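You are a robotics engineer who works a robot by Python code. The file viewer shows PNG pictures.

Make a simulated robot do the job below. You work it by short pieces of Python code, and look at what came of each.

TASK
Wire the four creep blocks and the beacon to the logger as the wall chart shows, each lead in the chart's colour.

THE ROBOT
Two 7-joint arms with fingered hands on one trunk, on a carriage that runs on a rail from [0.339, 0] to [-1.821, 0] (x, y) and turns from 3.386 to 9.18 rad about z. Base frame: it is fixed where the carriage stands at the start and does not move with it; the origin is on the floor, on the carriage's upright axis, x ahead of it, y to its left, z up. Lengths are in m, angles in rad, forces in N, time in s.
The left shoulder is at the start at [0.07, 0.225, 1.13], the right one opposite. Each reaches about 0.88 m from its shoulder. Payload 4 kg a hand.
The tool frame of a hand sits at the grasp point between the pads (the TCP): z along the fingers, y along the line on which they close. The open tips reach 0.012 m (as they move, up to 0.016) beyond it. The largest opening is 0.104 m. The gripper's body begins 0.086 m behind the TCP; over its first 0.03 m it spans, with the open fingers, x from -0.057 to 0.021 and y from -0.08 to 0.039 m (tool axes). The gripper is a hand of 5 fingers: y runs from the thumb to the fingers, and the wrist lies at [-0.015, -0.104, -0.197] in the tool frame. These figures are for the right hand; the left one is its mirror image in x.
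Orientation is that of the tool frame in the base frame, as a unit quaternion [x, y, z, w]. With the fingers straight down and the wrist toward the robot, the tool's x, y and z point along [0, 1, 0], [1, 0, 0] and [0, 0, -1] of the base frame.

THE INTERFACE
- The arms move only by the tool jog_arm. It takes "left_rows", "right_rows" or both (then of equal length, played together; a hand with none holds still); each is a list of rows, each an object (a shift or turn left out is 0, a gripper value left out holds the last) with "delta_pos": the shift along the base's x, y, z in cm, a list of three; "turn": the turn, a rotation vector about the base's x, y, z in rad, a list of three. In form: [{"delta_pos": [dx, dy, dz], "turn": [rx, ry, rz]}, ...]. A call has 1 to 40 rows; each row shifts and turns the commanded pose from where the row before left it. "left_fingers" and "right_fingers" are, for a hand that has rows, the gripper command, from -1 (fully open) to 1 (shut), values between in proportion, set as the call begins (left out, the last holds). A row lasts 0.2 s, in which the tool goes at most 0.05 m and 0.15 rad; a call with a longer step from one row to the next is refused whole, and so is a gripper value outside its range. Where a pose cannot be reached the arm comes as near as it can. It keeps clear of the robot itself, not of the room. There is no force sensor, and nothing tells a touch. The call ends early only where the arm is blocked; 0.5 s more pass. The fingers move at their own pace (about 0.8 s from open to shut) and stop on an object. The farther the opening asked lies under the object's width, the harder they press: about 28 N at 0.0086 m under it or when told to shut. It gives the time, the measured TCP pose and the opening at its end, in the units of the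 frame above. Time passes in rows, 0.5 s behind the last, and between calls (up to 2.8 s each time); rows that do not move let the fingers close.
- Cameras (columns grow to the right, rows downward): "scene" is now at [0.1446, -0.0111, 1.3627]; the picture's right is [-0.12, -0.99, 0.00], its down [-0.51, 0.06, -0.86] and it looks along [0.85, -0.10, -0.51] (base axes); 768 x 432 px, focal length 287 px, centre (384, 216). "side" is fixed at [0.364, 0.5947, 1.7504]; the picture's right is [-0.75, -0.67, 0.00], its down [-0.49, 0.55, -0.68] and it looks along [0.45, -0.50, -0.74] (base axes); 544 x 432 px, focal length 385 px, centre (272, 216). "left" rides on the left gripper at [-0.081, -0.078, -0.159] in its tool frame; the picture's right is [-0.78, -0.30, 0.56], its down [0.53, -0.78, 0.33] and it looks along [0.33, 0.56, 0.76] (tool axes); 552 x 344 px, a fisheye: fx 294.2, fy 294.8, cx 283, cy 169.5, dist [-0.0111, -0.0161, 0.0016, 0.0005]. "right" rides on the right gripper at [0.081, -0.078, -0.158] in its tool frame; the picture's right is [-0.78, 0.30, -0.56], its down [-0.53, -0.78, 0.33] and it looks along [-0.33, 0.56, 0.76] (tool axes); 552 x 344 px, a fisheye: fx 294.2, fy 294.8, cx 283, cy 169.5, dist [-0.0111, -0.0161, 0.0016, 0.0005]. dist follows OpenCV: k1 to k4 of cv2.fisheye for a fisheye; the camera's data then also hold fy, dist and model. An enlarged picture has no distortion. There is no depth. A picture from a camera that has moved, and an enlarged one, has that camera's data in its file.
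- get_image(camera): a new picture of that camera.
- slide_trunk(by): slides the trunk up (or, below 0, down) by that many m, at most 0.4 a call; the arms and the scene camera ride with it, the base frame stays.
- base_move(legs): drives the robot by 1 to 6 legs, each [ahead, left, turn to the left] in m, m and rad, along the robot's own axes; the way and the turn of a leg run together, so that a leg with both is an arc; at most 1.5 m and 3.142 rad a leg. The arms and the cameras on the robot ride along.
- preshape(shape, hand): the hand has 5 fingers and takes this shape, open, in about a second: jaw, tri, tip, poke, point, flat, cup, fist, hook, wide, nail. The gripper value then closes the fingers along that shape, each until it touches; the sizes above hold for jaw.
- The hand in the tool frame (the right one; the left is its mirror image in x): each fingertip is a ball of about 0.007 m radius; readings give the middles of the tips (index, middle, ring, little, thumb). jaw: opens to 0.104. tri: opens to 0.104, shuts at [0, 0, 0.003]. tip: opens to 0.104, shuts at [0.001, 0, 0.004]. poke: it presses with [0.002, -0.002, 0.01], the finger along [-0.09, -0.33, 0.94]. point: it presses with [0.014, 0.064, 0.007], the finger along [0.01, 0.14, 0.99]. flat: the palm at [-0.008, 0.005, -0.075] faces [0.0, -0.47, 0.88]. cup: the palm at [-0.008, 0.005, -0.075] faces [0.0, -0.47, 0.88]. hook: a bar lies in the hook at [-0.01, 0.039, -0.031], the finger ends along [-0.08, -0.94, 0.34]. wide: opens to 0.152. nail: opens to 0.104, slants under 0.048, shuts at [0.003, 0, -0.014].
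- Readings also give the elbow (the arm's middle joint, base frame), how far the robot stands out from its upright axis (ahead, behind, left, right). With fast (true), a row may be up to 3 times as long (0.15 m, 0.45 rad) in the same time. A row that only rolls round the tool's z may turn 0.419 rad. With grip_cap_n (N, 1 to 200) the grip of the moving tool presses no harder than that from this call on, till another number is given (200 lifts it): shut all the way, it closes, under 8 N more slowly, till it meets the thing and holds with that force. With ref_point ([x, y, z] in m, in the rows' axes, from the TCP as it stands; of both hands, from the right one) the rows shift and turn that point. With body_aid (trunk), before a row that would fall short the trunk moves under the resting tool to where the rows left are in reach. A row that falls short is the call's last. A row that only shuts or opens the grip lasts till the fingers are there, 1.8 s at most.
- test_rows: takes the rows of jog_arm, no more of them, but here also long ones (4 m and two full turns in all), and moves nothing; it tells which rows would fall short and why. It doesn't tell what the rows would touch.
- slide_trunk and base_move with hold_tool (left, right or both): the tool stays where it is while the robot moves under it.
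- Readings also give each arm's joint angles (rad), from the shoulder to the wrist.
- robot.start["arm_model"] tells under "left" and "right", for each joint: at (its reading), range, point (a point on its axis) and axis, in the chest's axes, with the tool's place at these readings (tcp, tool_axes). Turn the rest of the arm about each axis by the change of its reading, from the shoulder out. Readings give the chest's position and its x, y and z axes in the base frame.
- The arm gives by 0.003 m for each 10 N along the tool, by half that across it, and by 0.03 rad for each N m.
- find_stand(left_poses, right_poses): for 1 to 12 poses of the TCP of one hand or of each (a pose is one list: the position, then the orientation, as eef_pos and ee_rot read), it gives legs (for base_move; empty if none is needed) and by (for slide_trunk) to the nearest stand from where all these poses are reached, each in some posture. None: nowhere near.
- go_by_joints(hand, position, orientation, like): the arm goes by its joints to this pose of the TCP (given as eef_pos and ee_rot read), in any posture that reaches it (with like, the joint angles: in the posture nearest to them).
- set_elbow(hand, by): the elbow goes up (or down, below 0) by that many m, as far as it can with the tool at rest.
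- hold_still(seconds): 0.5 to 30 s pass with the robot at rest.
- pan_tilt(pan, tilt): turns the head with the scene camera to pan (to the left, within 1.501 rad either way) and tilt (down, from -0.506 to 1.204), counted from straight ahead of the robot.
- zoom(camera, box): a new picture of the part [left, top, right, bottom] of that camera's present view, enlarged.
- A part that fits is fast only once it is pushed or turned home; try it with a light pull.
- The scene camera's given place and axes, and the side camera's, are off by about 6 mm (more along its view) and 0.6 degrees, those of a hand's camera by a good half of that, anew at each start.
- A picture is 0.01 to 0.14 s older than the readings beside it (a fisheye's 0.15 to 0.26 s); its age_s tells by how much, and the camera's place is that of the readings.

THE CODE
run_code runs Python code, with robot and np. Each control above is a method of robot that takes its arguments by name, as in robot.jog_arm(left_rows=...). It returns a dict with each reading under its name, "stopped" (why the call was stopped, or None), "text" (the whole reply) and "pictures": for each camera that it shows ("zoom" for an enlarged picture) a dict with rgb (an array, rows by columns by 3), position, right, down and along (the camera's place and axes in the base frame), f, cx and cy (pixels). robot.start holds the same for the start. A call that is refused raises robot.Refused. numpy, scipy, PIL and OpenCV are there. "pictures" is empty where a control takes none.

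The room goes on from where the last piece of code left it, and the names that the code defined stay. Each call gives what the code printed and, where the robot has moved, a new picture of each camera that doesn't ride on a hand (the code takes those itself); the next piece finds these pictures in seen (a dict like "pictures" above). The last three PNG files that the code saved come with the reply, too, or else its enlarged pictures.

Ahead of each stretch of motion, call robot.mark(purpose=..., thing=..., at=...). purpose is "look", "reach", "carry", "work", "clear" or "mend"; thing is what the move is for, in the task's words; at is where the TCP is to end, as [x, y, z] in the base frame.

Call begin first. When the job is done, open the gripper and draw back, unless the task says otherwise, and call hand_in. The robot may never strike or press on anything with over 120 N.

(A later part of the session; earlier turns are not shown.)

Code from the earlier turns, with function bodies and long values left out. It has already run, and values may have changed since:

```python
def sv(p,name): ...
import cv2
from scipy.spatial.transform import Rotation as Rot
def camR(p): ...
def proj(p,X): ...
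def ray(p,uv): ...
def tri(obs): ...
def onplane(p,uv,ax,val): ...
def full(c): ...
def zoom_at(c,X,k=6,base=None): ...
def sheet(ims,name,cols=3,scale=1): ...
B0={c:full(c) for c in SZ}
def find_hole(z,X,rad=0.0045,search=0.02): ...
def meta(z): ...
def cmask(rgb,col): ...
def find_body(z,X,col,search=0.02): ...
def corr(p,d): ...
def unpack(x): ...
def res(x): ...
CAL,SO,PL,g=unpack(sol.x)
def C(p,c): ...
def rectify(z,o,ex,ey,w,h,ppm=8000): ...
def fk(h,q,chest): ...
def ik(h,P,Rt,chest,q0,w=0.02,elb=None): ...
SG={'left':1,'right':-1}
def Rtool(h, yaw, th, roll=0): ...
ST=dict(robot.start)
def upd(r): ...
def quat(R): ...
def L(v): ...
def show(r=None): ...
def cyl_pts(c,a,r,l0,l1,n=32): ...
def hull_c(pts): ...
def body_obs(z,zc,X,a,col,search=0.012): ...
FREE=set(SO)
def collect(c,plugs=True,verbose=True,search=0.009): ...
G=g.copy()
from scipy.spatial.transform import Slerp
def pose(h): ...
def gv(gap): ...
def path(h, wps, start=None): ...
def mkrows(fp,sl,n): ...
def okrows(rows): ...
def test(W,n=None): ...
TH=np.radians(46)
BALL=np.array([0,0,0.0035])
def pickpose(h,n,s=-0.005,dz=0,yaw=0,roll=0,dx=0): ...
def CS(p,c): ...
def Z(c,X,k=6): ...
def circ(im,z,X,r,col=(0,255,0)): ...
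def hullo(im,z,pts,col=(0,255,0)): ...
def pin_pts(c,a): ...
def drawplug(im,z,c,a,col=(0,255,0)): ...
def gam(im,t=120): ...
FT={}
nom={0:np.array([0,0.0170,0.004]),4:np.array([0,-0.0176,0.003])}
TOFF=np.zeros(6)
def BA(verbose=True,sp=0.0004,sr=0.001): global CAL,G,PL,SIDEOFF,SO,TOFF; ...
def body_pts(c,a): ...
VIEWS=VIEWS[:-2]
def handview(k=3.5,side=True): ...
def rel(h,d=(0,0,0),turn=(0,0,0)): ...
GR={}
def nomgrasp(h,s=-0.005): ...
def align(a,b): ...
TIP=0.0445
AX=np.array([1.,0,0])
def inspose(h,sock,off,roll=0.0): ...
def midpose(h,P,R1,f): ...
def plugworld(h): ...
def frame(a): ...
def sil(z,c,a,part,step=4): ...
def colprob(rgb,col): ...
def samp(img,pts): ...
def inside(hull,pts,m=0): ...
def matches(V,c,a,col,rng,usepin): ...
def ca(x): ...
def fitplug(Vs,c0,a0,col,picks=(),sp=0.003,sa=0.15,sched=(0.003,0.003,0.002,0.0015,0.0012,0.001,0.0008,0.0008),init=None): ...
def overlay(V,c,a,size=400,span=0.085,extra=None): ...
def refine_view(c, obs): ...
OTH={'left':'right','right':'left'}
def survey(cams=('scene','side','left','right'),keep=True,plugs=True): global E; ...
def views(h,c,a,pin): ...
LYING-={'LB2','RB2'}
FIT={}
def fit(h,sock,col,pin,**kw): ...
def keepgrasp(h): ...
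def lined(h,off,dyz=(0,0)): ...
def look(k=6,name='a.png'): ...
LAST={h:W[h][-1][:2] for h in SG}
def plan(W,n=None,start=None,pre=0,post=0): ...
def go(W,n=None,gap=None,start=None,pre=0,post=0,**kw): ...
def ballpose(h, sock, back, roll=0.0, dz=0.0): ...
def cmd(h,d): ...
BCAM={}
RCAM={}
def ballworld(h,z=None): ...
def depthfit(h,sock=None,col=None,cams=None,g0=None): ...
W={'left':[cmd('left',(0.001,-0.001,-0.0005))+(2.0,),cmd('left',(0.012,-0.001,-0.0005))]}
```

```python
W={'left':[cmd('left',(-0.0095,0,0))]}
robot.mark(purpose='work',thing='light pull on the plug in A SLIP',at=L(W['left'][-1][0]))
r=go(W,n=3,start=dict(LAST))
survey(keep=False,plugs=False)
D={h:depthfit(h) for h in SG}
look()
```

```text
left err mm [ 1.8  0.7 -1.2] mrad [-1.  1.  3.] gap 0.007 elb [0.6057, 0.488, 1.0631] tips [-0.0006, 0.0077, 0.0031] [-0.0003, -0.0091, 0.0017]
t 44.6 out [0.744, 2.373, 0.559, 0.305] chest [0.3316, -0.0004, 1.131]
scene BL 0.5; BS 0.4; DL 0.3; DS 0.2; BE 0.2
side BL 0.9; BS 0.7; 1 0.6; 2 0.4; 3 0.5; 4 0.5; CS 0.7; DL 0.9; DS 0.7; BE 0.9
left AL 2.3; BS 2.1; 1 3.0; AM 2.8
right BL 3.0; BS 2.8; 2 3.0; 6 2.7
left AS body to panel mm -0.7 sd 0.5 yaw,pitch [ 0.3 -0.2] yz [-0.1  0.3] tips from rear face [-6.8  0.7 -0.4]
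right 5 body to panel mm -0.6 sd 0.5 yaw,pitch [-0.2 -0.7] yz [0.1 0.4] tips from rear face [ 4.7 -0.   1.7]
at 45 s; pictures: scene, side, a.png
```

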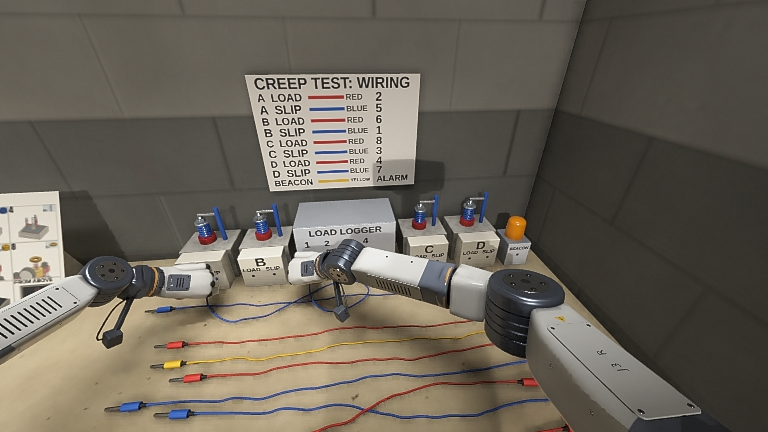

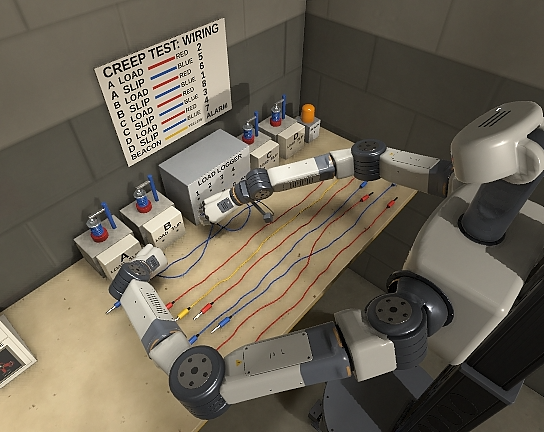

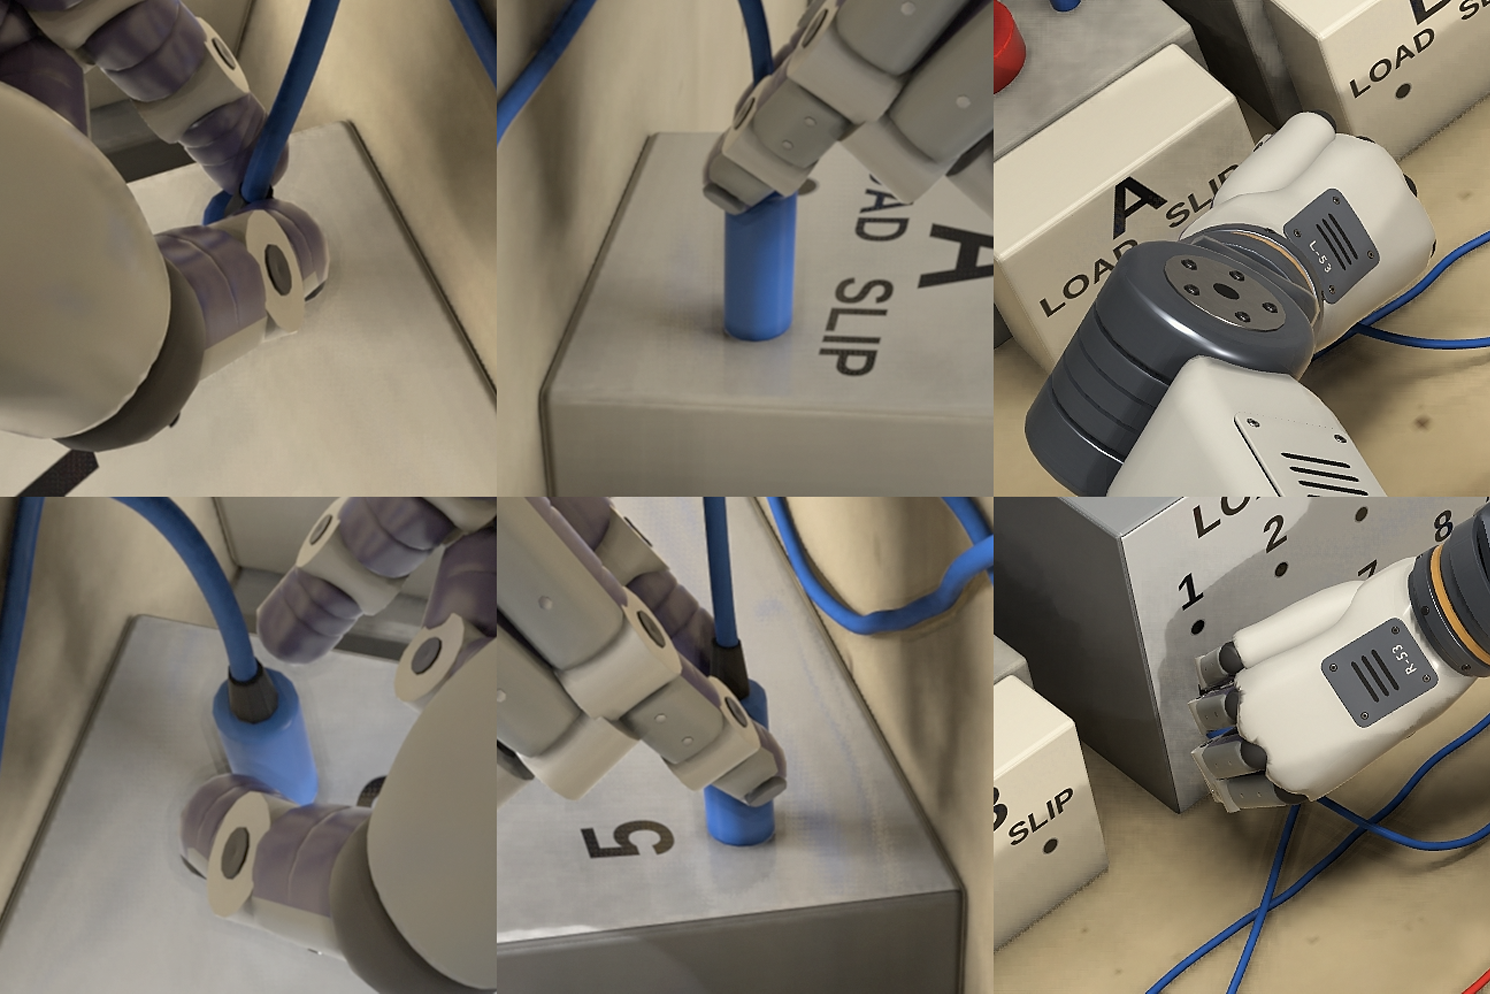

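```python
FREE-={'AS','5'}
YAW={n:(np.pi/2 if n[0]=='L' else -np.pi/2) for n in PL};NOW={n:PL[n].copy() for n in PL}
def dirv(y): return np.array([np.cos(y),np.sin(y),0])
def locate(n,cams,pin=True,sp=0.004,init=True,size=400):
    c=NOW[n].copy();c[2]=G[4];a=dirv(YAW[n]);Vs=[]
    for cam in cams:
        b=CS(full(cam),cam);d=np.linalg.norm(b['position']-c);z=Z(cam,c+a*0.008,3.5 if d<0.25 else 6)
        if z is None: continue
        z=corr(z,refine_view(cam,E.get(cam)));Vs.append(dict(cam=cam,z=z,pin=0.017 if pin else None,sd=0.0004 if E.get(cam) else 0.001))
    if init:
        V=Vs[0];f=body_obs(V['z'],V['z'],c,a,n[1],0.03)
        if f is not None and f[1]>0.7: c=onplane(V['z'],f[0],2,G[4])
    c,a,sd,sa,e=fitplug(Vs,c,a,n[1],sp=np.array([sp,sp,0.0003]),sa=np.array([0.15,0.01]))
    print(n,'at',c,'moved mm',np.round((c-NOW[n])*1000,1),'yaw',round(np.degrees(np.arctan2(a[1],a[0])),1),'shifts',np.round(e*1000,1));NOW[n]=c;YAW[n]=np.arctan2(a[1],a[0])
    return [overlay(V,c,a,size,0.12) for V in Vs]
ims=locate('LB2',['scene','side'])+locate('RB2',['side'])
sheet(ims,'a.png',3)
```

```text
LB2 at [1.0285 0.4632 0.8079] moved mm [ 0.4  0.1 -0.2] yaw 91.8 shifts [ 0.2  0.3 -0.2  0. ]
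RB2 at [ 1.0138 -0.3286  0.8081] moved mm [0. 0. 0.] yaw -90.0 shifts [0. 0.]
at 45 s; pictures: a.png
```

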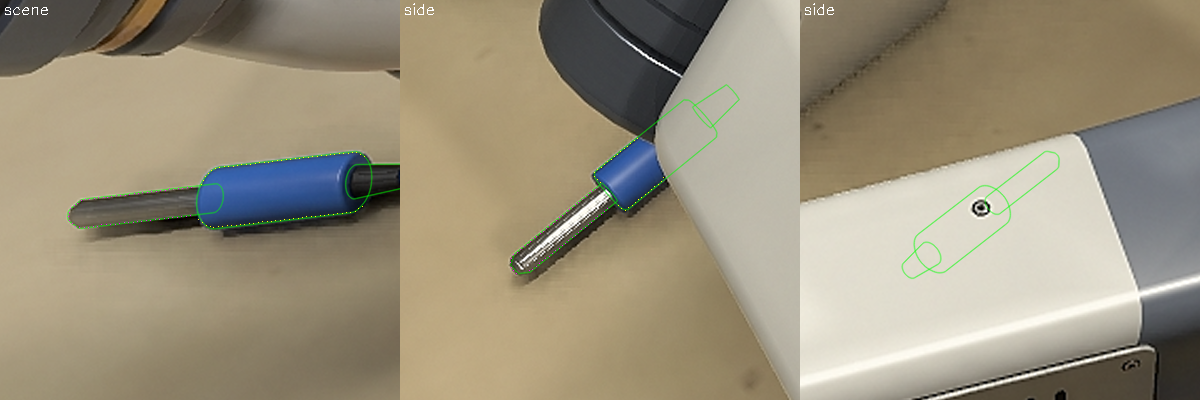

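```python
def pickpose(h,n,s=-0.005,dz=0,roll=0,dx=0):
    y=YAW[n];R=Rtool(h,y,TH,roll);return NOW[n]+dirv(y)*s+[dx,0,dz]-R@BALL,R
def slerp(R0,R1,f): return Slerp([0,1],Rot.from_matrix([R0,R1]))(f).as_matrix()
def to_pick(h,n,dz=0.035,lift=0.035,zmid=0.89):
    P,R=LAST[h];e=pickpose(h,n,dz=dz);p1=P+[-0.012,0,lift]
    m=(p1+e[0])/2;m[0]=min(m[0],1.015);m[2]=max(zmid,p1[2]+0.01)
    return [(p1,R,0.7),(m,slerp(R,e[1],0.55)),e]
W={'left':to_pick('left','LB2'),'right':to_pick('right','RB2')}
test(W)
robot.mark(purpose='reach',thing='plugs of the second blue lead',at=L(W['left'][-1][0]))
r=go(W,n=16,gap=0.022,start=dict(LAST),pre=1)
survey(keep=True)
ims=locate('LB2',['left','side'])+locate('RB2',['right','side'])
sheet(ims,'a.png',4)
sheet([gam(full('left')['rgb']),gam(full('right')['rgb'])],'b.png',2,1.4)
```

```text
every row is in reach
left fingertips at the last pose, as now bent (base frame): [[1.034, 0.457, 0.844], [1.025, 0.42, 0.893], [1.022, 0.426, 0.91], [1.022, 0.43, 0.922], [1.017, 0.456, 0.845]]
right fingertips at the last pose, as now bent (base frame): [[1.031, -0.323, 0.844], [1.009, -0.293, 0.886], [1.006, -0.297, 0.903], [1.005, -0.301, 0.916], [0.994, -0.322, 0.845]]
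left err mm [-2.3  1.6  0.1] mrad [-1.  1.  3.] gap 0.0214 elb [0.6471, 0.4528, 1.0657] tips [-0.0002, 0.0177, 0.0038] [-0.0001, -0.0185, 0.0022]
right err mm [-2.5  0.2  0.6] mrad [-1. -2. -1.] gap 0.0225 elb [0.6689, -0.4003, 1.0204] tips [-0.0004, 0.018, 0.0035] [0.0004, -0.0193, 0.0032]
t 49.3 out [0.737, 2.373, 0.523, 0.474] chest [0.3319, 0.0001, 1.1272]
scene BL 0.5; BS 0.5; 1 0.4; 2 0.4; 3 0.4; 4 0.4; 6 0.4; 7 0.4; 8 0.4; AM 0.4; CL 0.3; DS 0.3; BE 0.3; LR1 0.6(0.96); LY 0.7(0.97); LR2 0.7(0.97); LB3 0.5(0.93); LB4 0.7(0.93); RR1 0.6(0.95); RY 0.6(0.95); RB3 0.4(0.93); RR3 0.2(1.01); RB4 0.8(0.91); RR4 0.9(0.98)
side BS 0.7; 1 0.5; 2 0.5; 3 0.5; 4 0.5; 6 0.5; 7 0.6; 8 0.5; AM 0.5; CL 0.5; CS 0.7; BE 0.9
left AL 1.3; LR1 7.7(0.95)
right CS 2.6; DL 2.1
LB2 at [1.028  0.4633 0.8078] moved mm [-0.5  0.1 -0.1] yaw 92.0 shifts [ 0.9  0.1 -0.5 -0.3]
RB2 at [ 1.0131 -0.3259  0.8079] moved mm [-0.7  2.7 -0.2] yaw -90.5 shifts [-0.5  0.1 -0.1 -0.2]
at 49 s; pictures: scene, side, a.png, b.png
```

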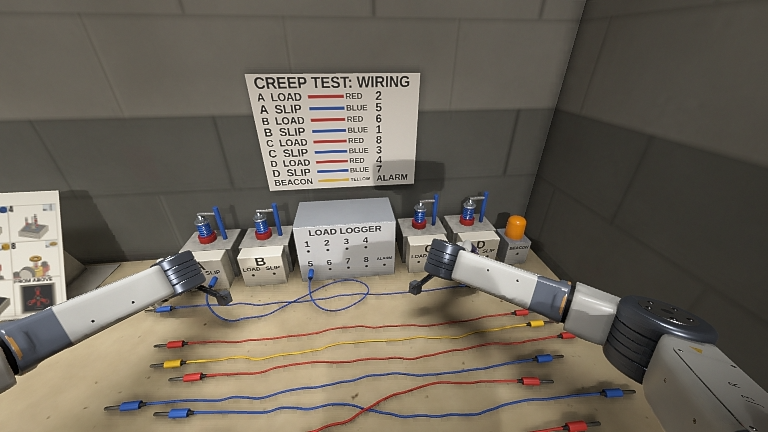

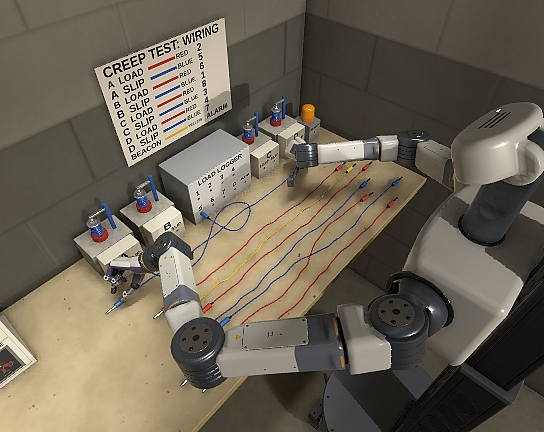

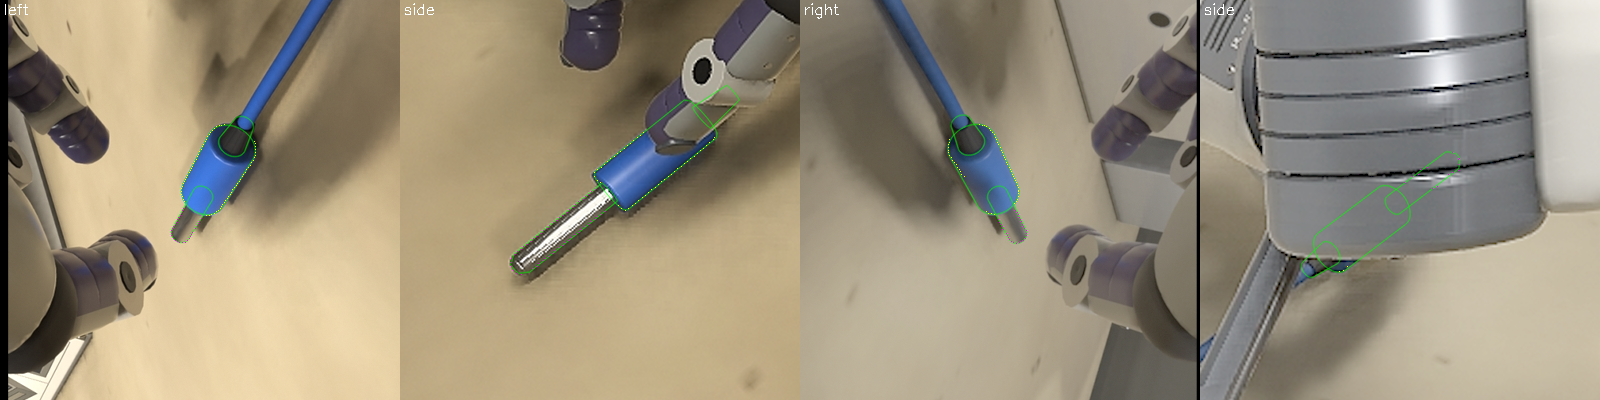

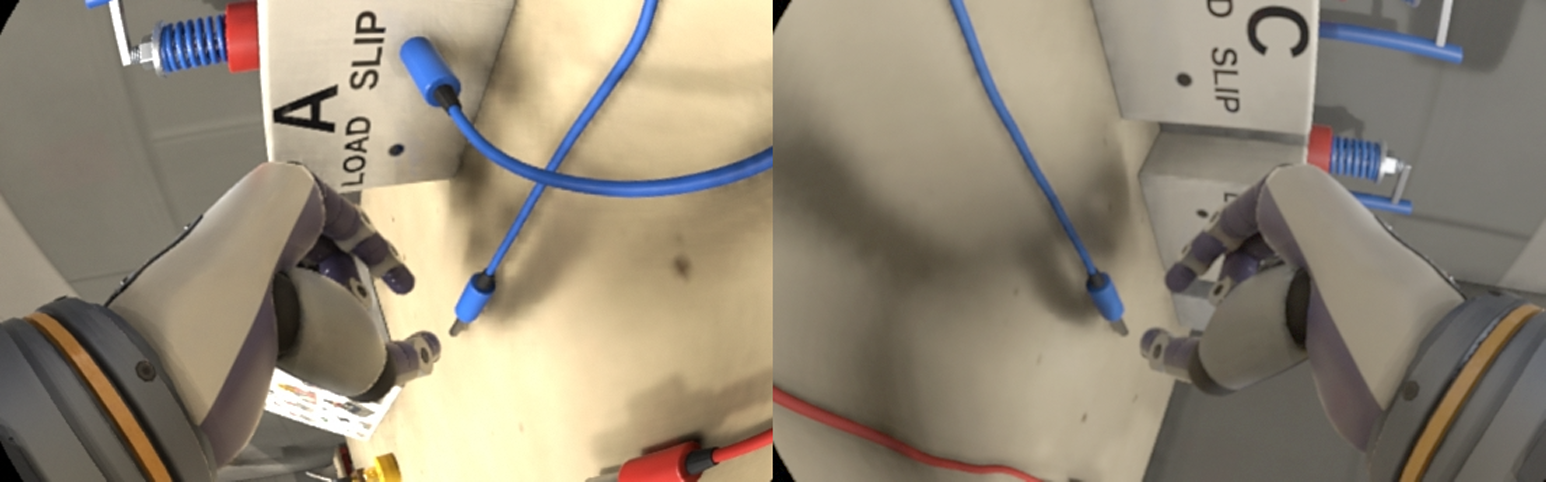

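```python
del VIEWS[-3:]
_collect=collect
def survey(cams=('scene','side','left','right'),plugs=False):
    global E
    E={}
    for c in cams:
        n0=len(VIEWS);obs=_collect(c,plugs=plugs and c!='side',search=0.005,verbose=False);del VIEWS[n0:]
        A={**SO,**PL};E[c]=[o for o in obs if np.linalg.norm(proj(CS(o[1],c),A[o[0]])[0]-o[2])/o[1]['f']*np.linalg.norm(A[o[0]]-o[1]['position'])<0.0045]
    print('seen',{c:len(E[c]) for c in E})
REL={}
def locate(n,cams,pin=True,sp=0.004,init=True,size=400):
    c=NOW[n].copy();c[2]=G[4];a=dirv(YAW[n]);Vs=[]
    for cam in cams:
        b=CS(full(cam),cam);d=np.linalg.norm(b['position']-c);z=Z(cam,c+a*0.008,3.5 if d<0.25 else 6)
        if z is None: continue
        z=corr(z,refine_view(cam,E.get(cam)));Vs.append(dict(cam=cam,z=z,pin=0.017 if pin else None,sd=0.0005 if E.get(cam) else 0.001))
    if init:
        V=Vs[0];f=body_obs(V['z'],V['z'],c,a,n[1],0.03)
        if f is not None and f[1]>0.7: c=onplane(V['z'],f[0],2,G[4])
    c,a,sd,sa,e=fitplug(Vs,c,a,n[1],sp=np.array([sp,sp,0.0003]),sa=np.array([0.15,0.01]))
    print(n,'at',c,'moved mm',np.round((c-NOW[n])*1000,1),'yaw',round(np.degrees(np.arctan2(a[1],a[0])),1),'shifts',np.round(e*1000,1));NOW[n]=c;YAW[n]=np.arctan2(a[1],a[0])
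    h=Vs[0]['cam']
    if h in SG:
        z0=Vs[0]['z0'];REL[h]=ballworld(h,z0)-camR(z0).T@np.array([e[0],e[1],0]);print('  tips',REL[h],'by reading',pose(h)[0]+pose(h)[1]@BALL,'by command',LAST[h][0]+LAST[h][1]@BALL)
    return [overlay(V,c,a,size,0.12) for V in Vs]
def relast(h,bw=None,w=0.5):
    # blend the tracked command with what the readings and the own camera say (free air only)
    P,R=pose(h);Pm=P if bw is None else 0.3*P+0.7*(bw-R@BALL)
    LAST[h]=(LAST[h][0]+w*(Pm-LAST[h][0]),slerp(LAST[h][1],R,0.3))
survey()
ims=locate('LB2',['left','side'])+locate('RB2',['right'])
for h in SG: relast(h,REL[h],0.85)
W={'left':[pickpose('left','LB2',dz=0.0005)],'right':[pickpose('right','RB2',dz=0.0005)]}
robot.mark(purpose='reach',thing='plugs of the second blue lead',at=L(W['left'][-1][0]))
r=go(W,n=4,start=dict(LAST))
handview()
```

```text
seen {'scene': 13, 'side': 12, 'left': 1, 'right': 2}
LB2 at [1.0288 0.4633 0.8078] moved mm [ 0.8 -0.  -0. ] yaw 91.8 shifts [ 0.7 -0.4 -0.   0.2]
  tips [1.0269 0.46   0.8439] by reading [1.0264 0.4598 0.8431] by command [1.0287 0.4582 0.8429]
RB2 at [ 1.0128 -0.3256  0.808 ] moved mm [-0.3  0.4  0.1] yaw -90.4 shifts [-0.4 -0.1]
  tips [ 1.0127 -0.3248  0.8432] by reading [ 1.0113 -0.3234  0.8437] by command [ 1.0138 -0.3236  0.8431]
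left err mm [ 2.  -1.1  0.8] mrad [2. 1. 2.] gap 0.0214 elb [0.6498, 0.4446, 1.0484] tips [-0.0002, 0.0177, 0.0038] [-0.0001, -0.0185, 0.0022]
right err mm [-0.3  1.8  1.4] mrad [-0.  1. -2.] gap 0.0225 elb [0.67, -0.3938, 1.0053] tips [-0.0004, 0.018, 0.0035] [0.0004, -0.0193, 0.0032]
t 50.5 out [0.74, 2.373, 0.512, 0.464] chest [0.3319, -0.0001, 1.1272]
at 50 s; pictures: scene, side, a.png
```

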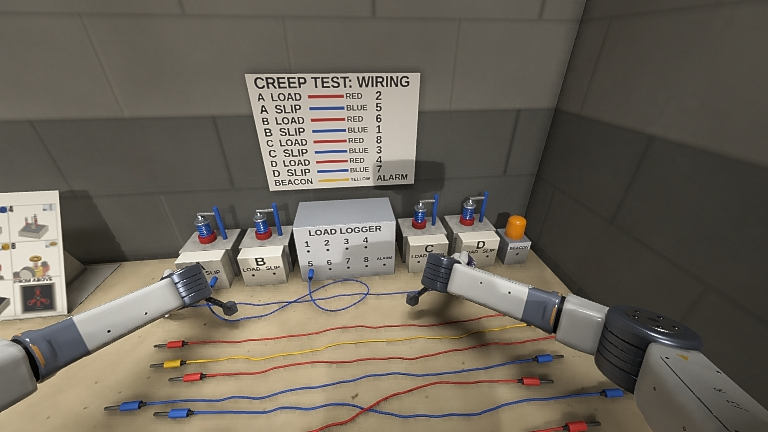

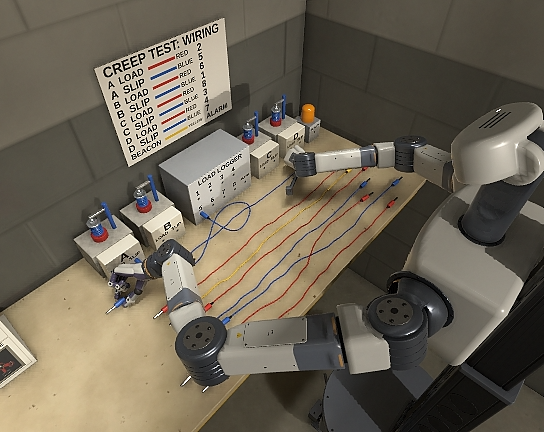

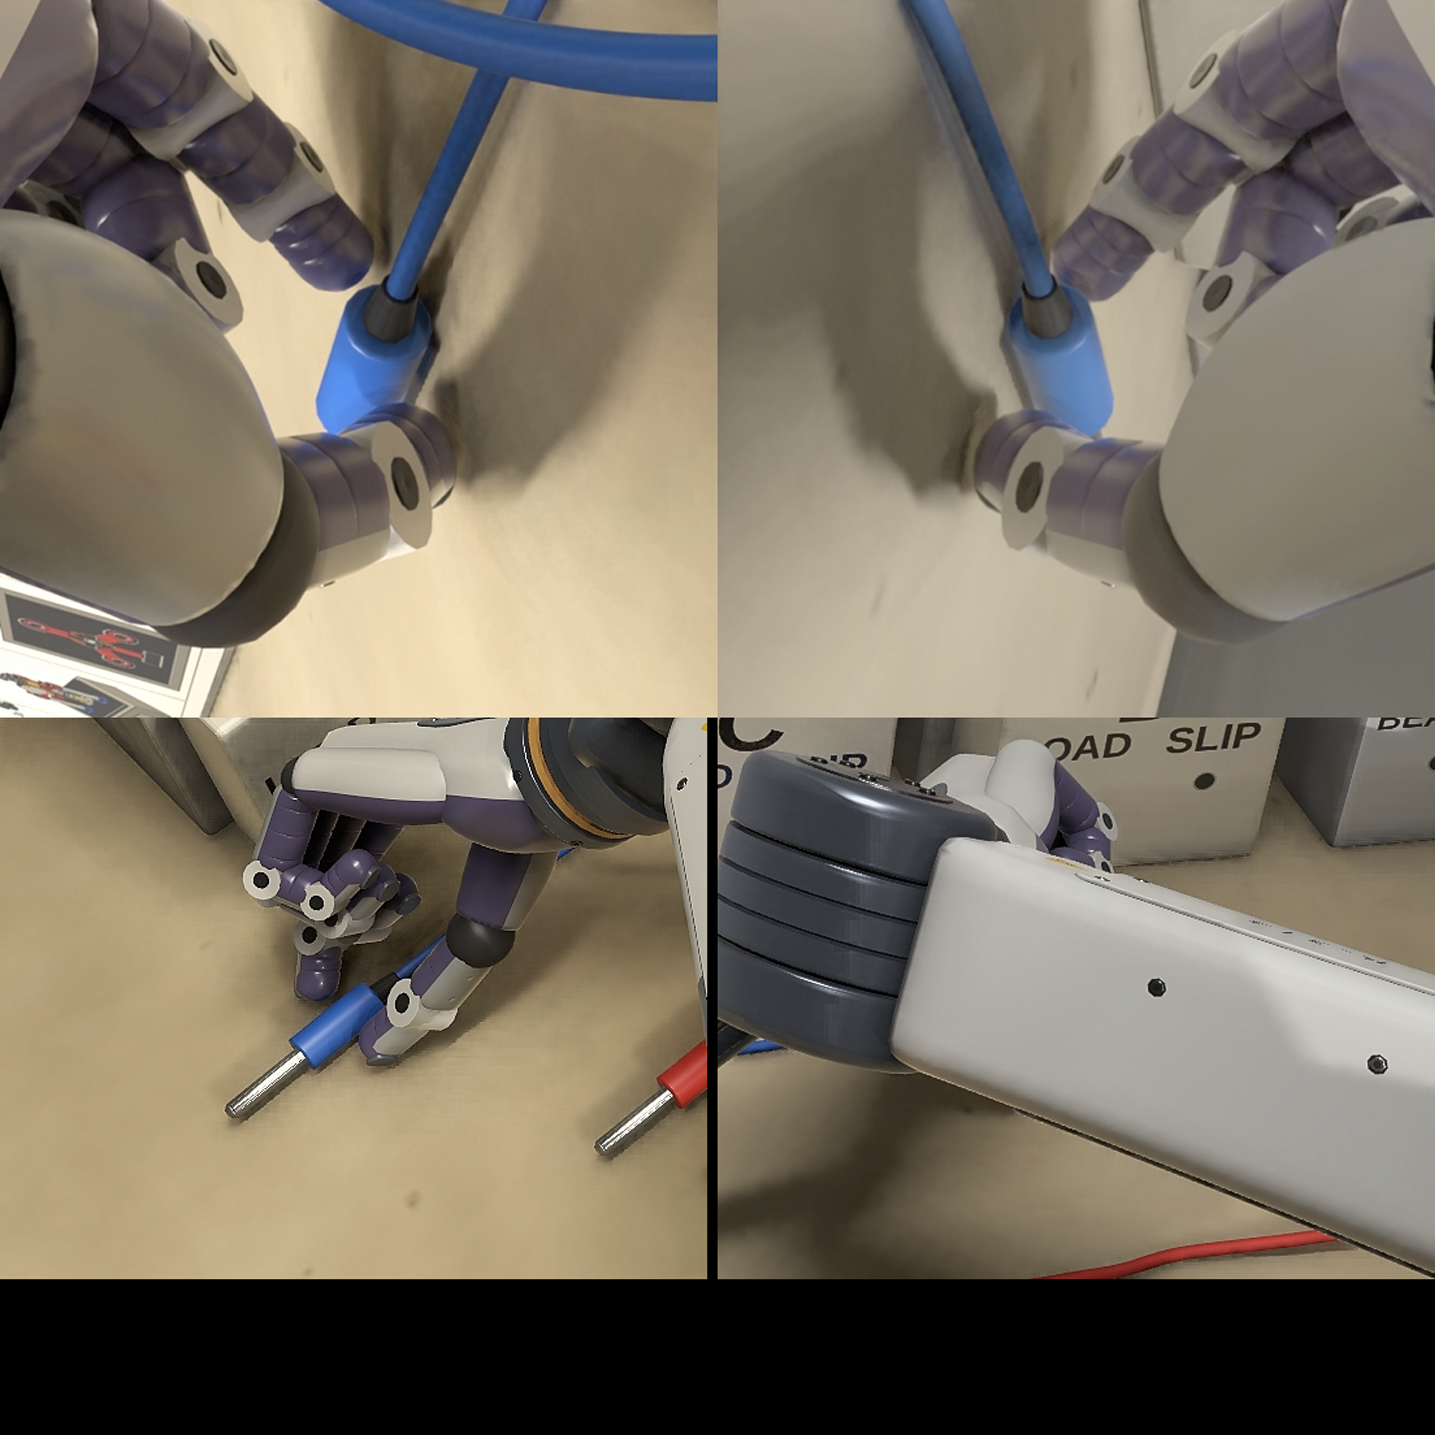

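```python
survey()
ims=locate('LB2',['left','side'],init=False,pin=False,sp=0.001)+locate('RB2',['right'],init=False,pin=False,sp=0.001)
dz={h:float(np.clip(NOW[n][2]-REL[h][2],-0.002,0)) for h,n in [('left','LB2'),('right','RB2')]};print(dz)
W={h:[cmd(h,(0,0,dz[h]))] for h in SG}
r=go(W,n=1,gap=0.0,start=dict(LAST),grip_cap_n=12)
handview()
```

```text
seen {'scene': 13, 'side': 14, 'left': 1, 'right': 1}
LB2 at [1.0285 0.4632 0.8077] moved mm [-0.3 -0.1 -0.1] yaw 92.1 shifts [ 1.1 -0.1 -0.3 -0. ]
  tips [1.0296 0.4575 0.8095] by reading [1.0309 0.4572 0.8091] by command [1.029  0.4583 0.8083]
RB2 at [ 1.0129 -0.3251  0.8079] moved mm [ 0.1  0.5 -0.1] yaw -90.9 shifts [-0.7 -0.2]
  tips [ 1.0126 -0.3216  0.8085] by reading [ 1.0125 -0.3188  0.8099] by command [ 1.0128 -0.3206  0.8085]
{'left': -0.0018122820691071073, 'right': -0.0006629484439947264}
left err mm [ 2.4 -0.9  2.9] mrad [ 5. -3. -2.] gap 0.0059 elb [0.6498, 0.4446, 1.0484] tips [-0.0003, 0.012, 0.0051] [0.0001, -0.0138, 0.0036]
right err mm [-0.1  1.9  2.5] mrad [-0. -1.  2.] gap 0.0066 elb [0.67, -0.3938, 1.0053] tips [-0.0004, 0.0116, 0.0048] [0.0001, -0.0136, 0.0031]
t 51.2 out [0.74, 2.373, 0.512, 0.464] chest [0.3314, -0.0002, 1.1273]
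at 51 s; pictures: scene, side, a.png
```

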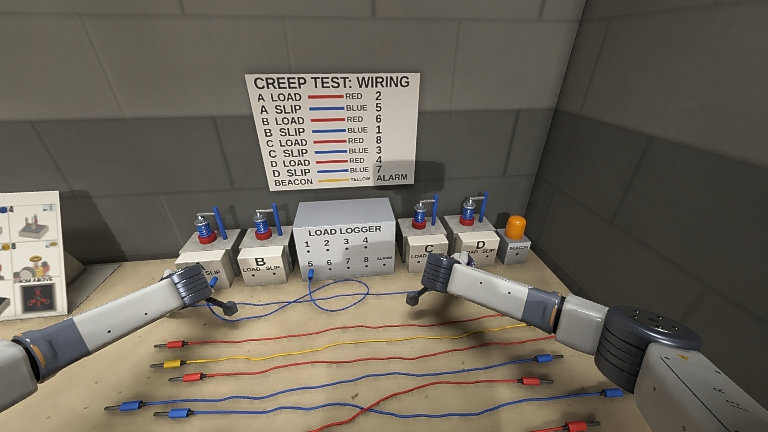

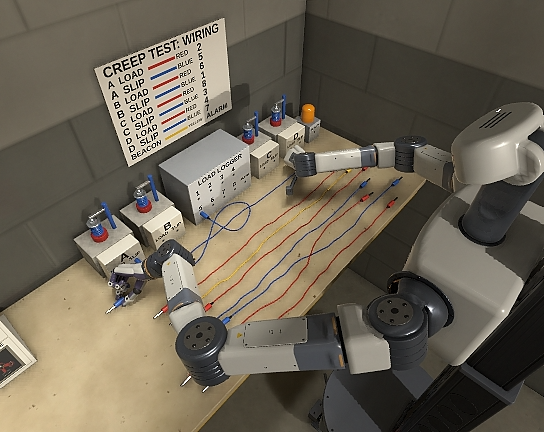

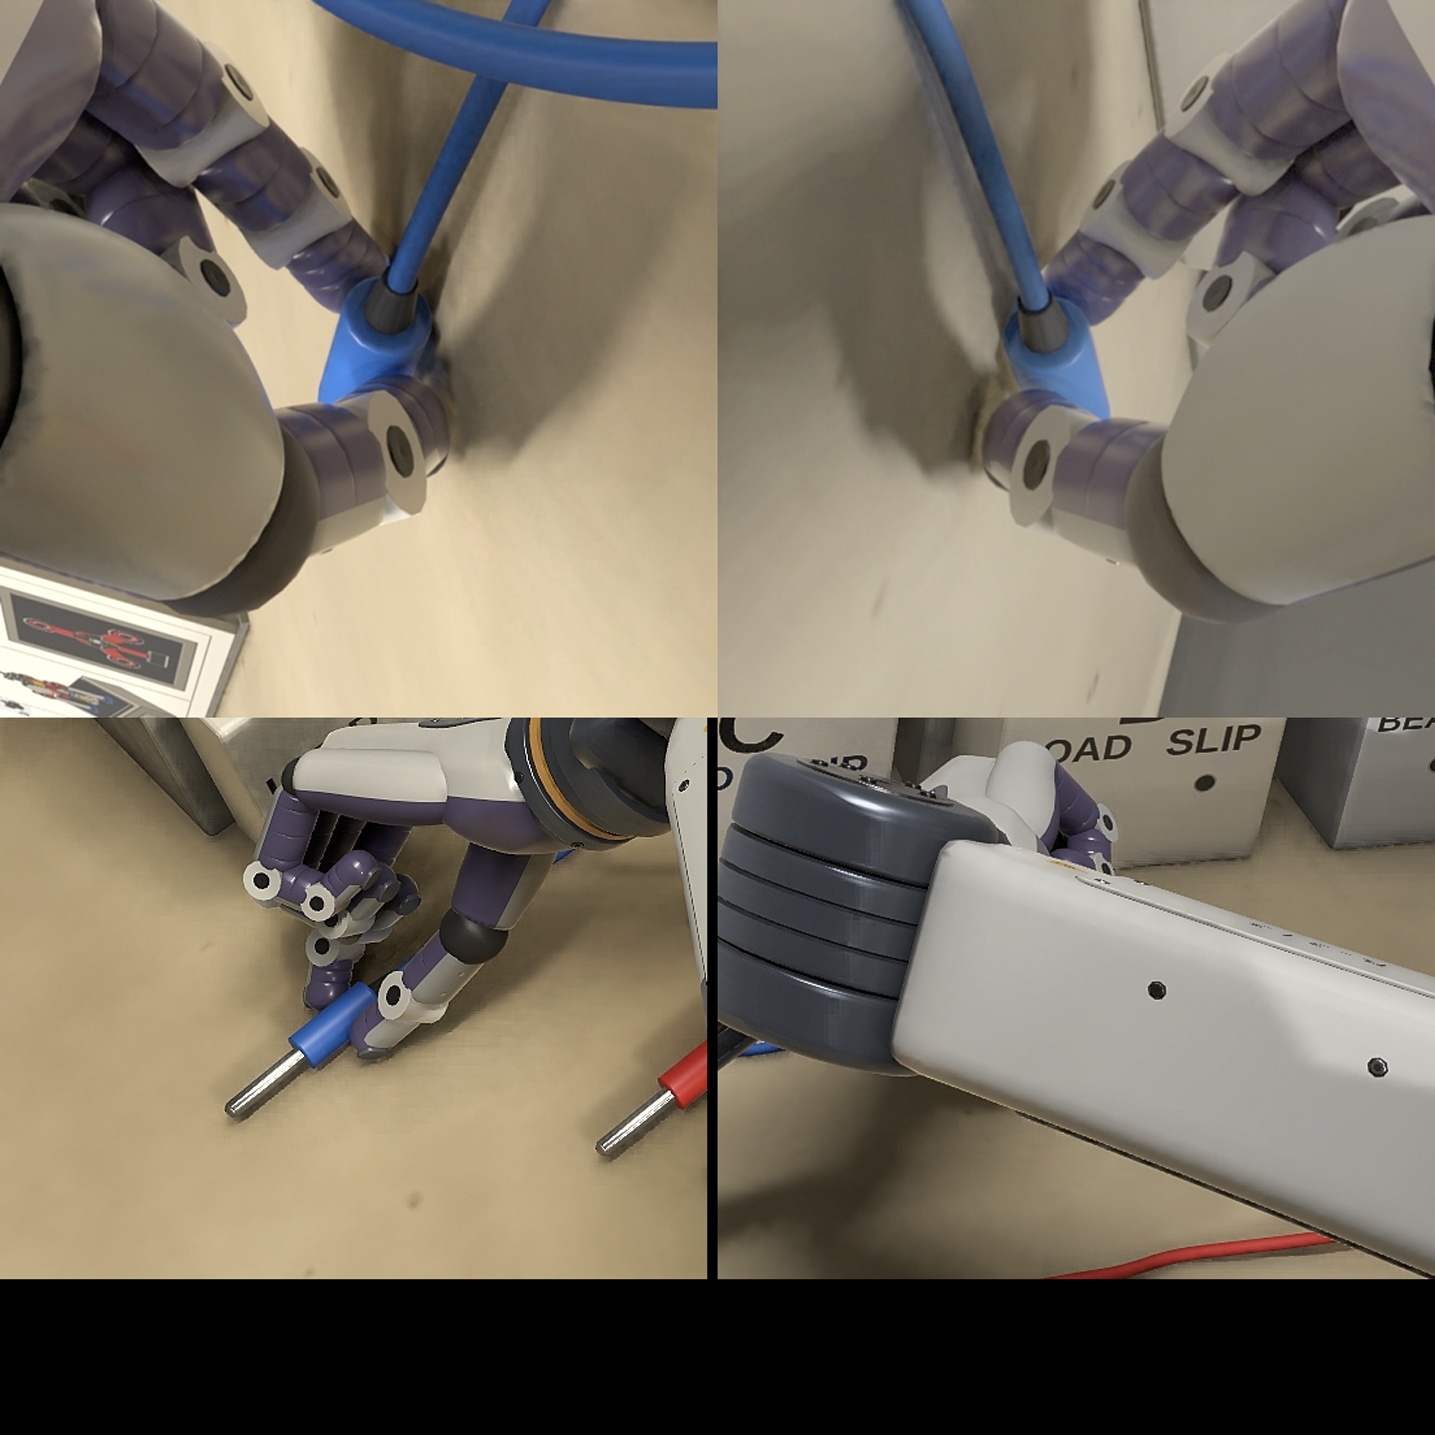

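```python
LYING-={'LB2','RB2'}
def nomgrasp(h,s=-0.0055,u=0.0015,p=0.02):
    a=np.array([SG[h]*np.cos(TH+p),0,np.sin(TH+p)]);up=np.array([SG[h]*np.sin(TH),0,-np.cos(TH)]);return BALL-a*s-up*u,a
for h in SG: GR[h]=nomgrasp(h)
def camat(h,P,R):
    p=dict(B0[h]);Rc=RCAM[h]@R.T;p['right'],p['down'],p['along']=Rc;p['position']=P+R@BALL-Rc.T@BCAM[h];return p
def elbow_circle(h,P,R):
    ch=np.array(ST['chest position']);q0=np.array(ST[h+'_joint angles']);out=[]
    q,e,pts=ik(h,P,R,ch,np.array([1.2,0.8,-1.3,1.2,1.9,-0.6,-1.8]),elb=SG[h]*0.7);return pts[3],e
def check(sl,sr,rl,rr,off=0.015):
    eL=inspose('left',sl,off,rl);eR=inspose('right',sr,off,rr)
    print(sl,sr,'left cam sees',np.round(proj(camat('left',*eL),[SO[sr],SO[sr]-AX*0.05])).tolist(),'right cam sees',np.round(proj(camat('right',*eR),[SO[sl],SO[sl]-AX*0.05])).tolist(),'worst right elbow',elbow_circle('right',*eR))
check('AS','5',0.1,0);check('7','DS',0,0.25);check('AM','BE',0,0.6);check('BL','6',0,0);check('8','CL',0,0);check('BS','1',0,0);check('3','CS',0,0);check('AL','2',0.2,0);check('4','DL',0,0.1)
```

```text
AS 5 left cam sees [[214.0, 87.0], [213.0, 55.0]] right cam sees [[340.0, 86.0], [340.0, 56.0]] worst right elbow (array([ 0.7262, -0.2682,  1.0343]), np.float64(0.0004870031326185092))
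7 DS left cam sees [[218.0, 35.0], [218.0, 10.0]] right cam sees [[408.0, 48.0], [411.0, 23.0]] worst right elbow (array([ 0.5803, -0.5117,  1.0837]), np.float64(0.00011435785583222249))
AM BE left cam sees [[219.0, 37.0], [219.0, 12.0]] right cam sees [[480.0, 81.0], [488.0, 56.0]] worst right elbow (array([ 0.5751, -0.5156,  1.0893]), np.float64(0.00011249242531322743))
BL 6 left cam sees [[238.0, 105.0], [239.0, 72.0]] right cam sees [[334.0, 107.0], [334.0, 75.0]] worst right elbow (array([ 0.7178, -0.3126,  1.0367]), np.float64(0.00040761243547324526))
8 CL left cam sees [[247.0, 135.0], [248.0, 101.0]] right cam sees [[326.0, 136.0], [325.0, 103.0]] worst right elbow (array([ 0.63  , -0.469 ,  1.0619]), np.float64(0.00016460726220882585))
BS 1 left cam sees [[195.0, 180.0], [188.0, 147.0]] right cam sees [[259.0, 160.0], [250.0, 128.0]] worst right elbow (array([ 0.7343, -0.2756,  1.0766]), np.float64(0.0004699620411993431))
3 CS left cam sees [[276.0, 78.0], [280.0, 48.0]] right cam sees [[386.0, 91.0], [390.0, 60.0]] worst right elbow (array([ 0.6104, -0.4873,  1.0674]), np.float64(0.00014027104379229523))
AL 2 left cam sees [[141.0, 66.0], [135.0, 38.0]] right cam sees [[312.0, 48.0], [309.0, 22.0]] worst right elbow (array([ 0.7247, -0.32  ,  1.078 ]), np.float64(0.00039481722424383444))
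4 DL left cam sees [[268.0, 62.0], [272.0, 33.0]] right cam sees [[406.0, 79.0], [411.0, 50.0]] worst right elbow (array([ 0.5871, -0.5063,  1.0777]), np.float64(0.00011908722551676467))
at 51 s; pictures: none, as the robot has not moved
```

```python
def to_sock(h,sock,roll=0.0,off=0.014,via=None,zmid=0.87,lift=0.025):
    P,R=LAST[h];e=inspose(h,sock,off,roll);p1=P+[0,-SG[h]*0.004,lift]
    if via is None:
        m=(p1+e[0])/2;m[0]=min(m[0],1.005);m[2]=max(zmid,e[0][2]+0.012);via=[(m,0.6)]
    return [(p1,R,1.0)]+[(np.array(v,float),slerp(R,e[1],f)) for v,f in via]+[e]
W={'left':to_sock('left','7',0,via=[([0.965,0.36,0.885],0.25),([0.955,0.13,0.88],0.75)]),'right':to_sock('right','DS',0.25,via=[([1.012,-0.325,0.86],0.55)])}
test(W)
robot.mark(purpose='carry',thing='second blue lead to logger 7 and D SLIP',at=L(W['left'][-1][0]))
r=go(W,n=19,start=dict(LAST),pre=1)
survey()
ims=fit('left','7','B',{'right':0.017})+fit('right','DS','B',{'left':0.017,'side':0.033,'scene':0.033})
sheet(ims,'a.png',3)
```

```text
every row is in reach
left fingertips at the last pose, as now bent (base frame): [[1.026, -0.003, 0.836], [0.993, 0.013, 0.877], [0.998, 0.016, 0.896], [1.002, 0.017, 0.909], [1.024, 0.023, 0.837]]
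right fingertips at the last pose, as now bent (base frame): [[1.026, -0.382, 0.833], [0.994, -0.387, 0.879], [0.998, -0.386, 0.897], [1.002, -0.384, 0.909], [1.025, -0.407, 0.842]]
left err mm [ 1.4 -0.4 -1.8] mrad [-5.  2. -2.] gap 0.0094 elb [0.7156, 0.3552, 1.1045] tips [-0.0002, 0.0101, 0.0038] [-0.0006, -0.0133, 0.0024]
right err mm [ 0.4  1.3 -1.2] mrad [ 3.  3. -5.] gap 0.0075 elb [0.5818, -0.51, 1.078] tips [0.0005, 0.0105, 0.0049] [0.0007, -0.0131, 0.0024]
t 55.7 out [0.709, 2.373, 0.437, 0.572] chest [0.3319, 0.0001, 1.1271]
seen {'scene': 10, 'side': 16, 'left': 9, 'right': 9}
left 7 tip-socket mm [-13.3   2.8  -1.9] sd [0.3 0.8 0.3] yaw,pitch deg [3.2 2.4] [0.8 0.2] shifts [ 0.2 -0.1  0.2  0.1]
right DS tip-socket mm [-11.8  -9.7  -0.8] sd [0.3 0.5 0.3] yaw,pitch deg [-9.8  1.3] [0.7 0.3] shifts [-0.2 -0.2 -0.2  0.2  0.1  0.1  0.1 -0. ]
at 56 s; pictures: scene, side, a.png
```

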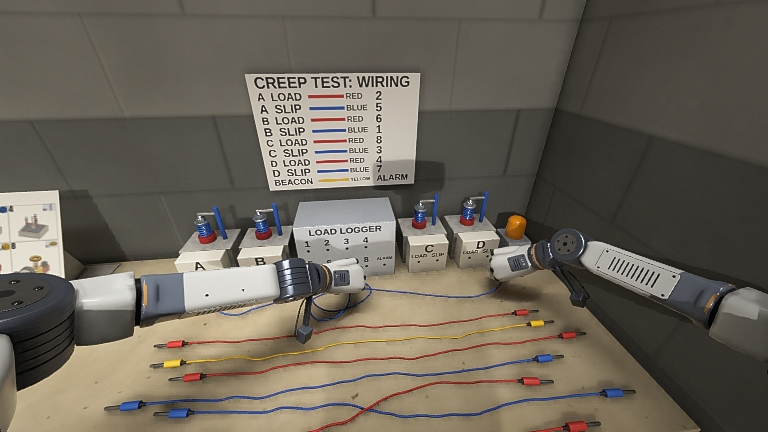

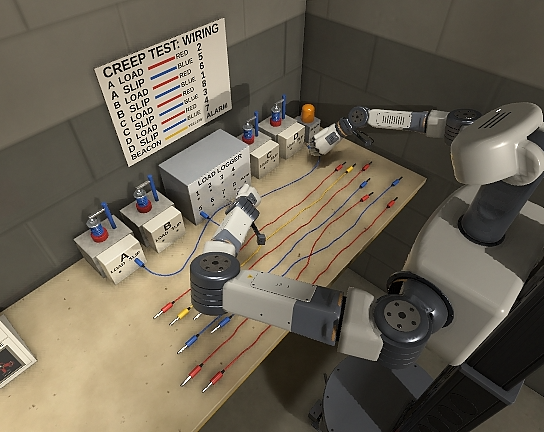

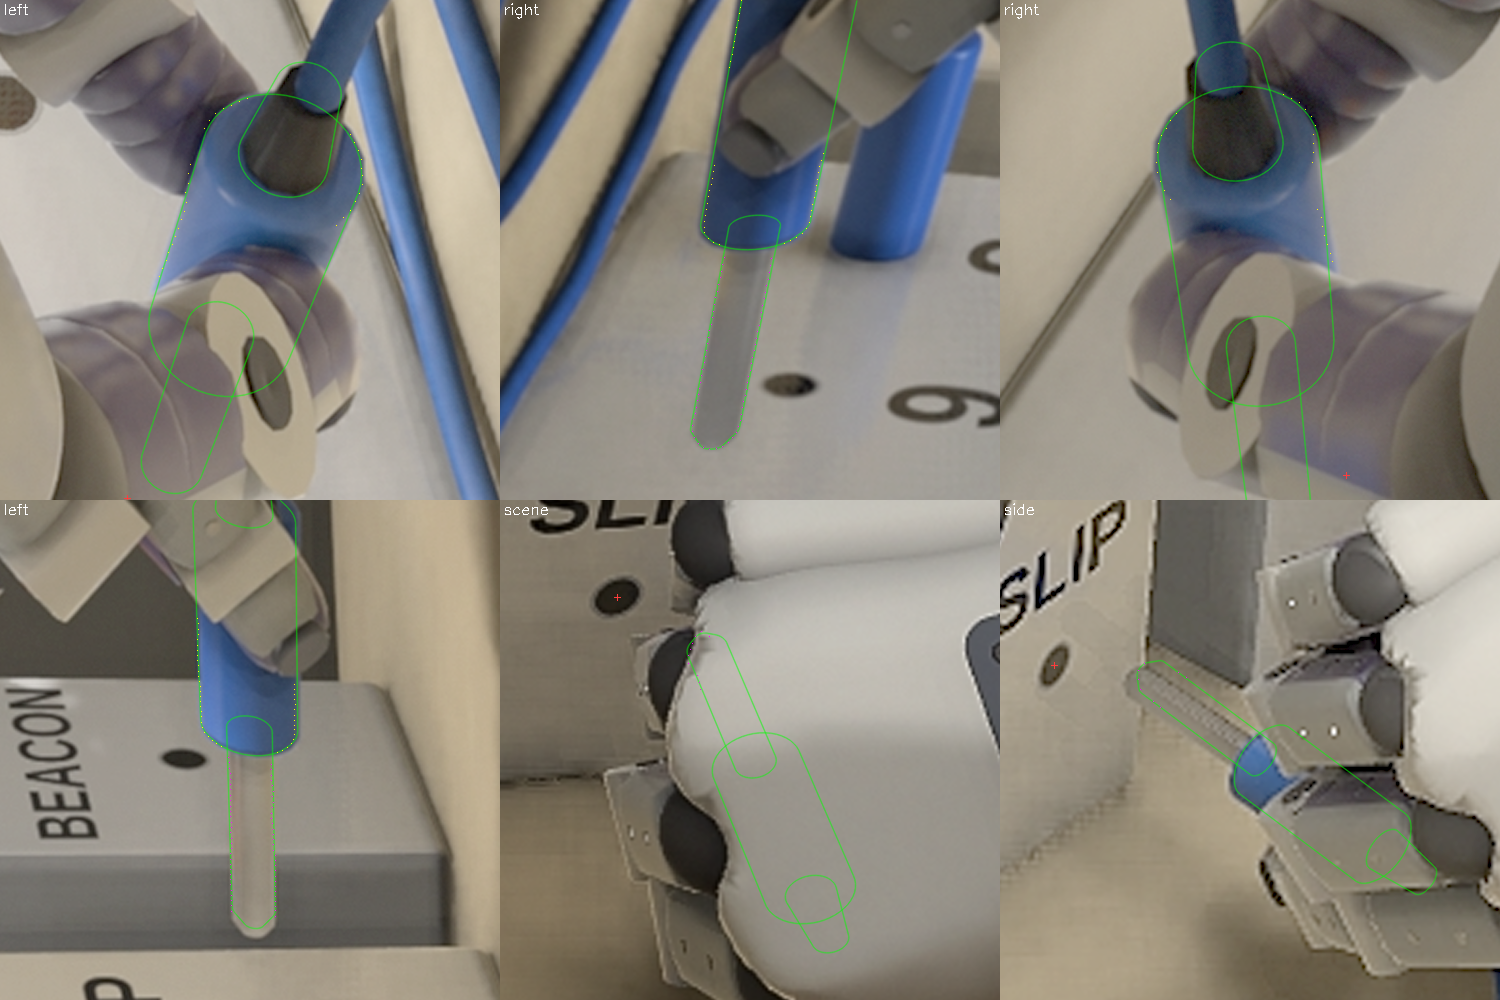

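```python
def tile2px(V,p):
    u,v,sc,size=V['T'];return (np.array(p,float)-size/2)/sc+[u,v]
def refit(h,tips={},drop=(),**kw):
    c,a,Vs,sock,col=FIT[h];Vs=[V for V in Vs if V['cam'] not in drop]
    picks=[(i,0.0445,tile2px(V,tips[V['cam']])) for i,V in enumerate(Vs) if V['cam'] in tips]
    c0,a0=plugworld(h);c,a,sd,sa,e=fitplug(Vs,c0,a0,col,picks=picks,init=(c,a),sched=(0.002,0.0015,0.0012,0.001,0.0008,0.0008),**kw);FIT[h]=(c,a,Vs,sock,col)
    print(h,sock,'tip-socket mm',np.round((c+a*TIP-SO[sock])*1000,1),'sd',np.round(sd*1000,1),'yaw,pitch deg',np.round(np.degrees([np.arctan2(a[1],a[0]),np.arcsin(a[2])]),1),np.round(np.degrees(sa),1),'shifts',np.round(e*1000,1))
    return [overlay(V,c,a,500,0.045 if V['cam']==h else 0.085,[SO[sock]]) for V in Vs]
ims=refit('right',{'side':(133,180),'left':(253,431)},drop=['scene'])
c,a=FIT['left'][:2]
for cam in ['scene','side']:
    V=views('left',c,a,{cam:0.03})[1];ims.append(overlay(V,c,a,500,0.085,[SO['7']]))
sheet(ims,'a.png',3)
```

```text
right DS tip-socket mm [-11.8  -6.1  -0.2] sd [0.3 0.6 0.3] yaw,pitch deg [-6.1  1.8] [0.6 0.3] shifts [-0.2 -0.  -0.2  0.1  0.1  0.1]
at 56 s; pictures: a.png
```

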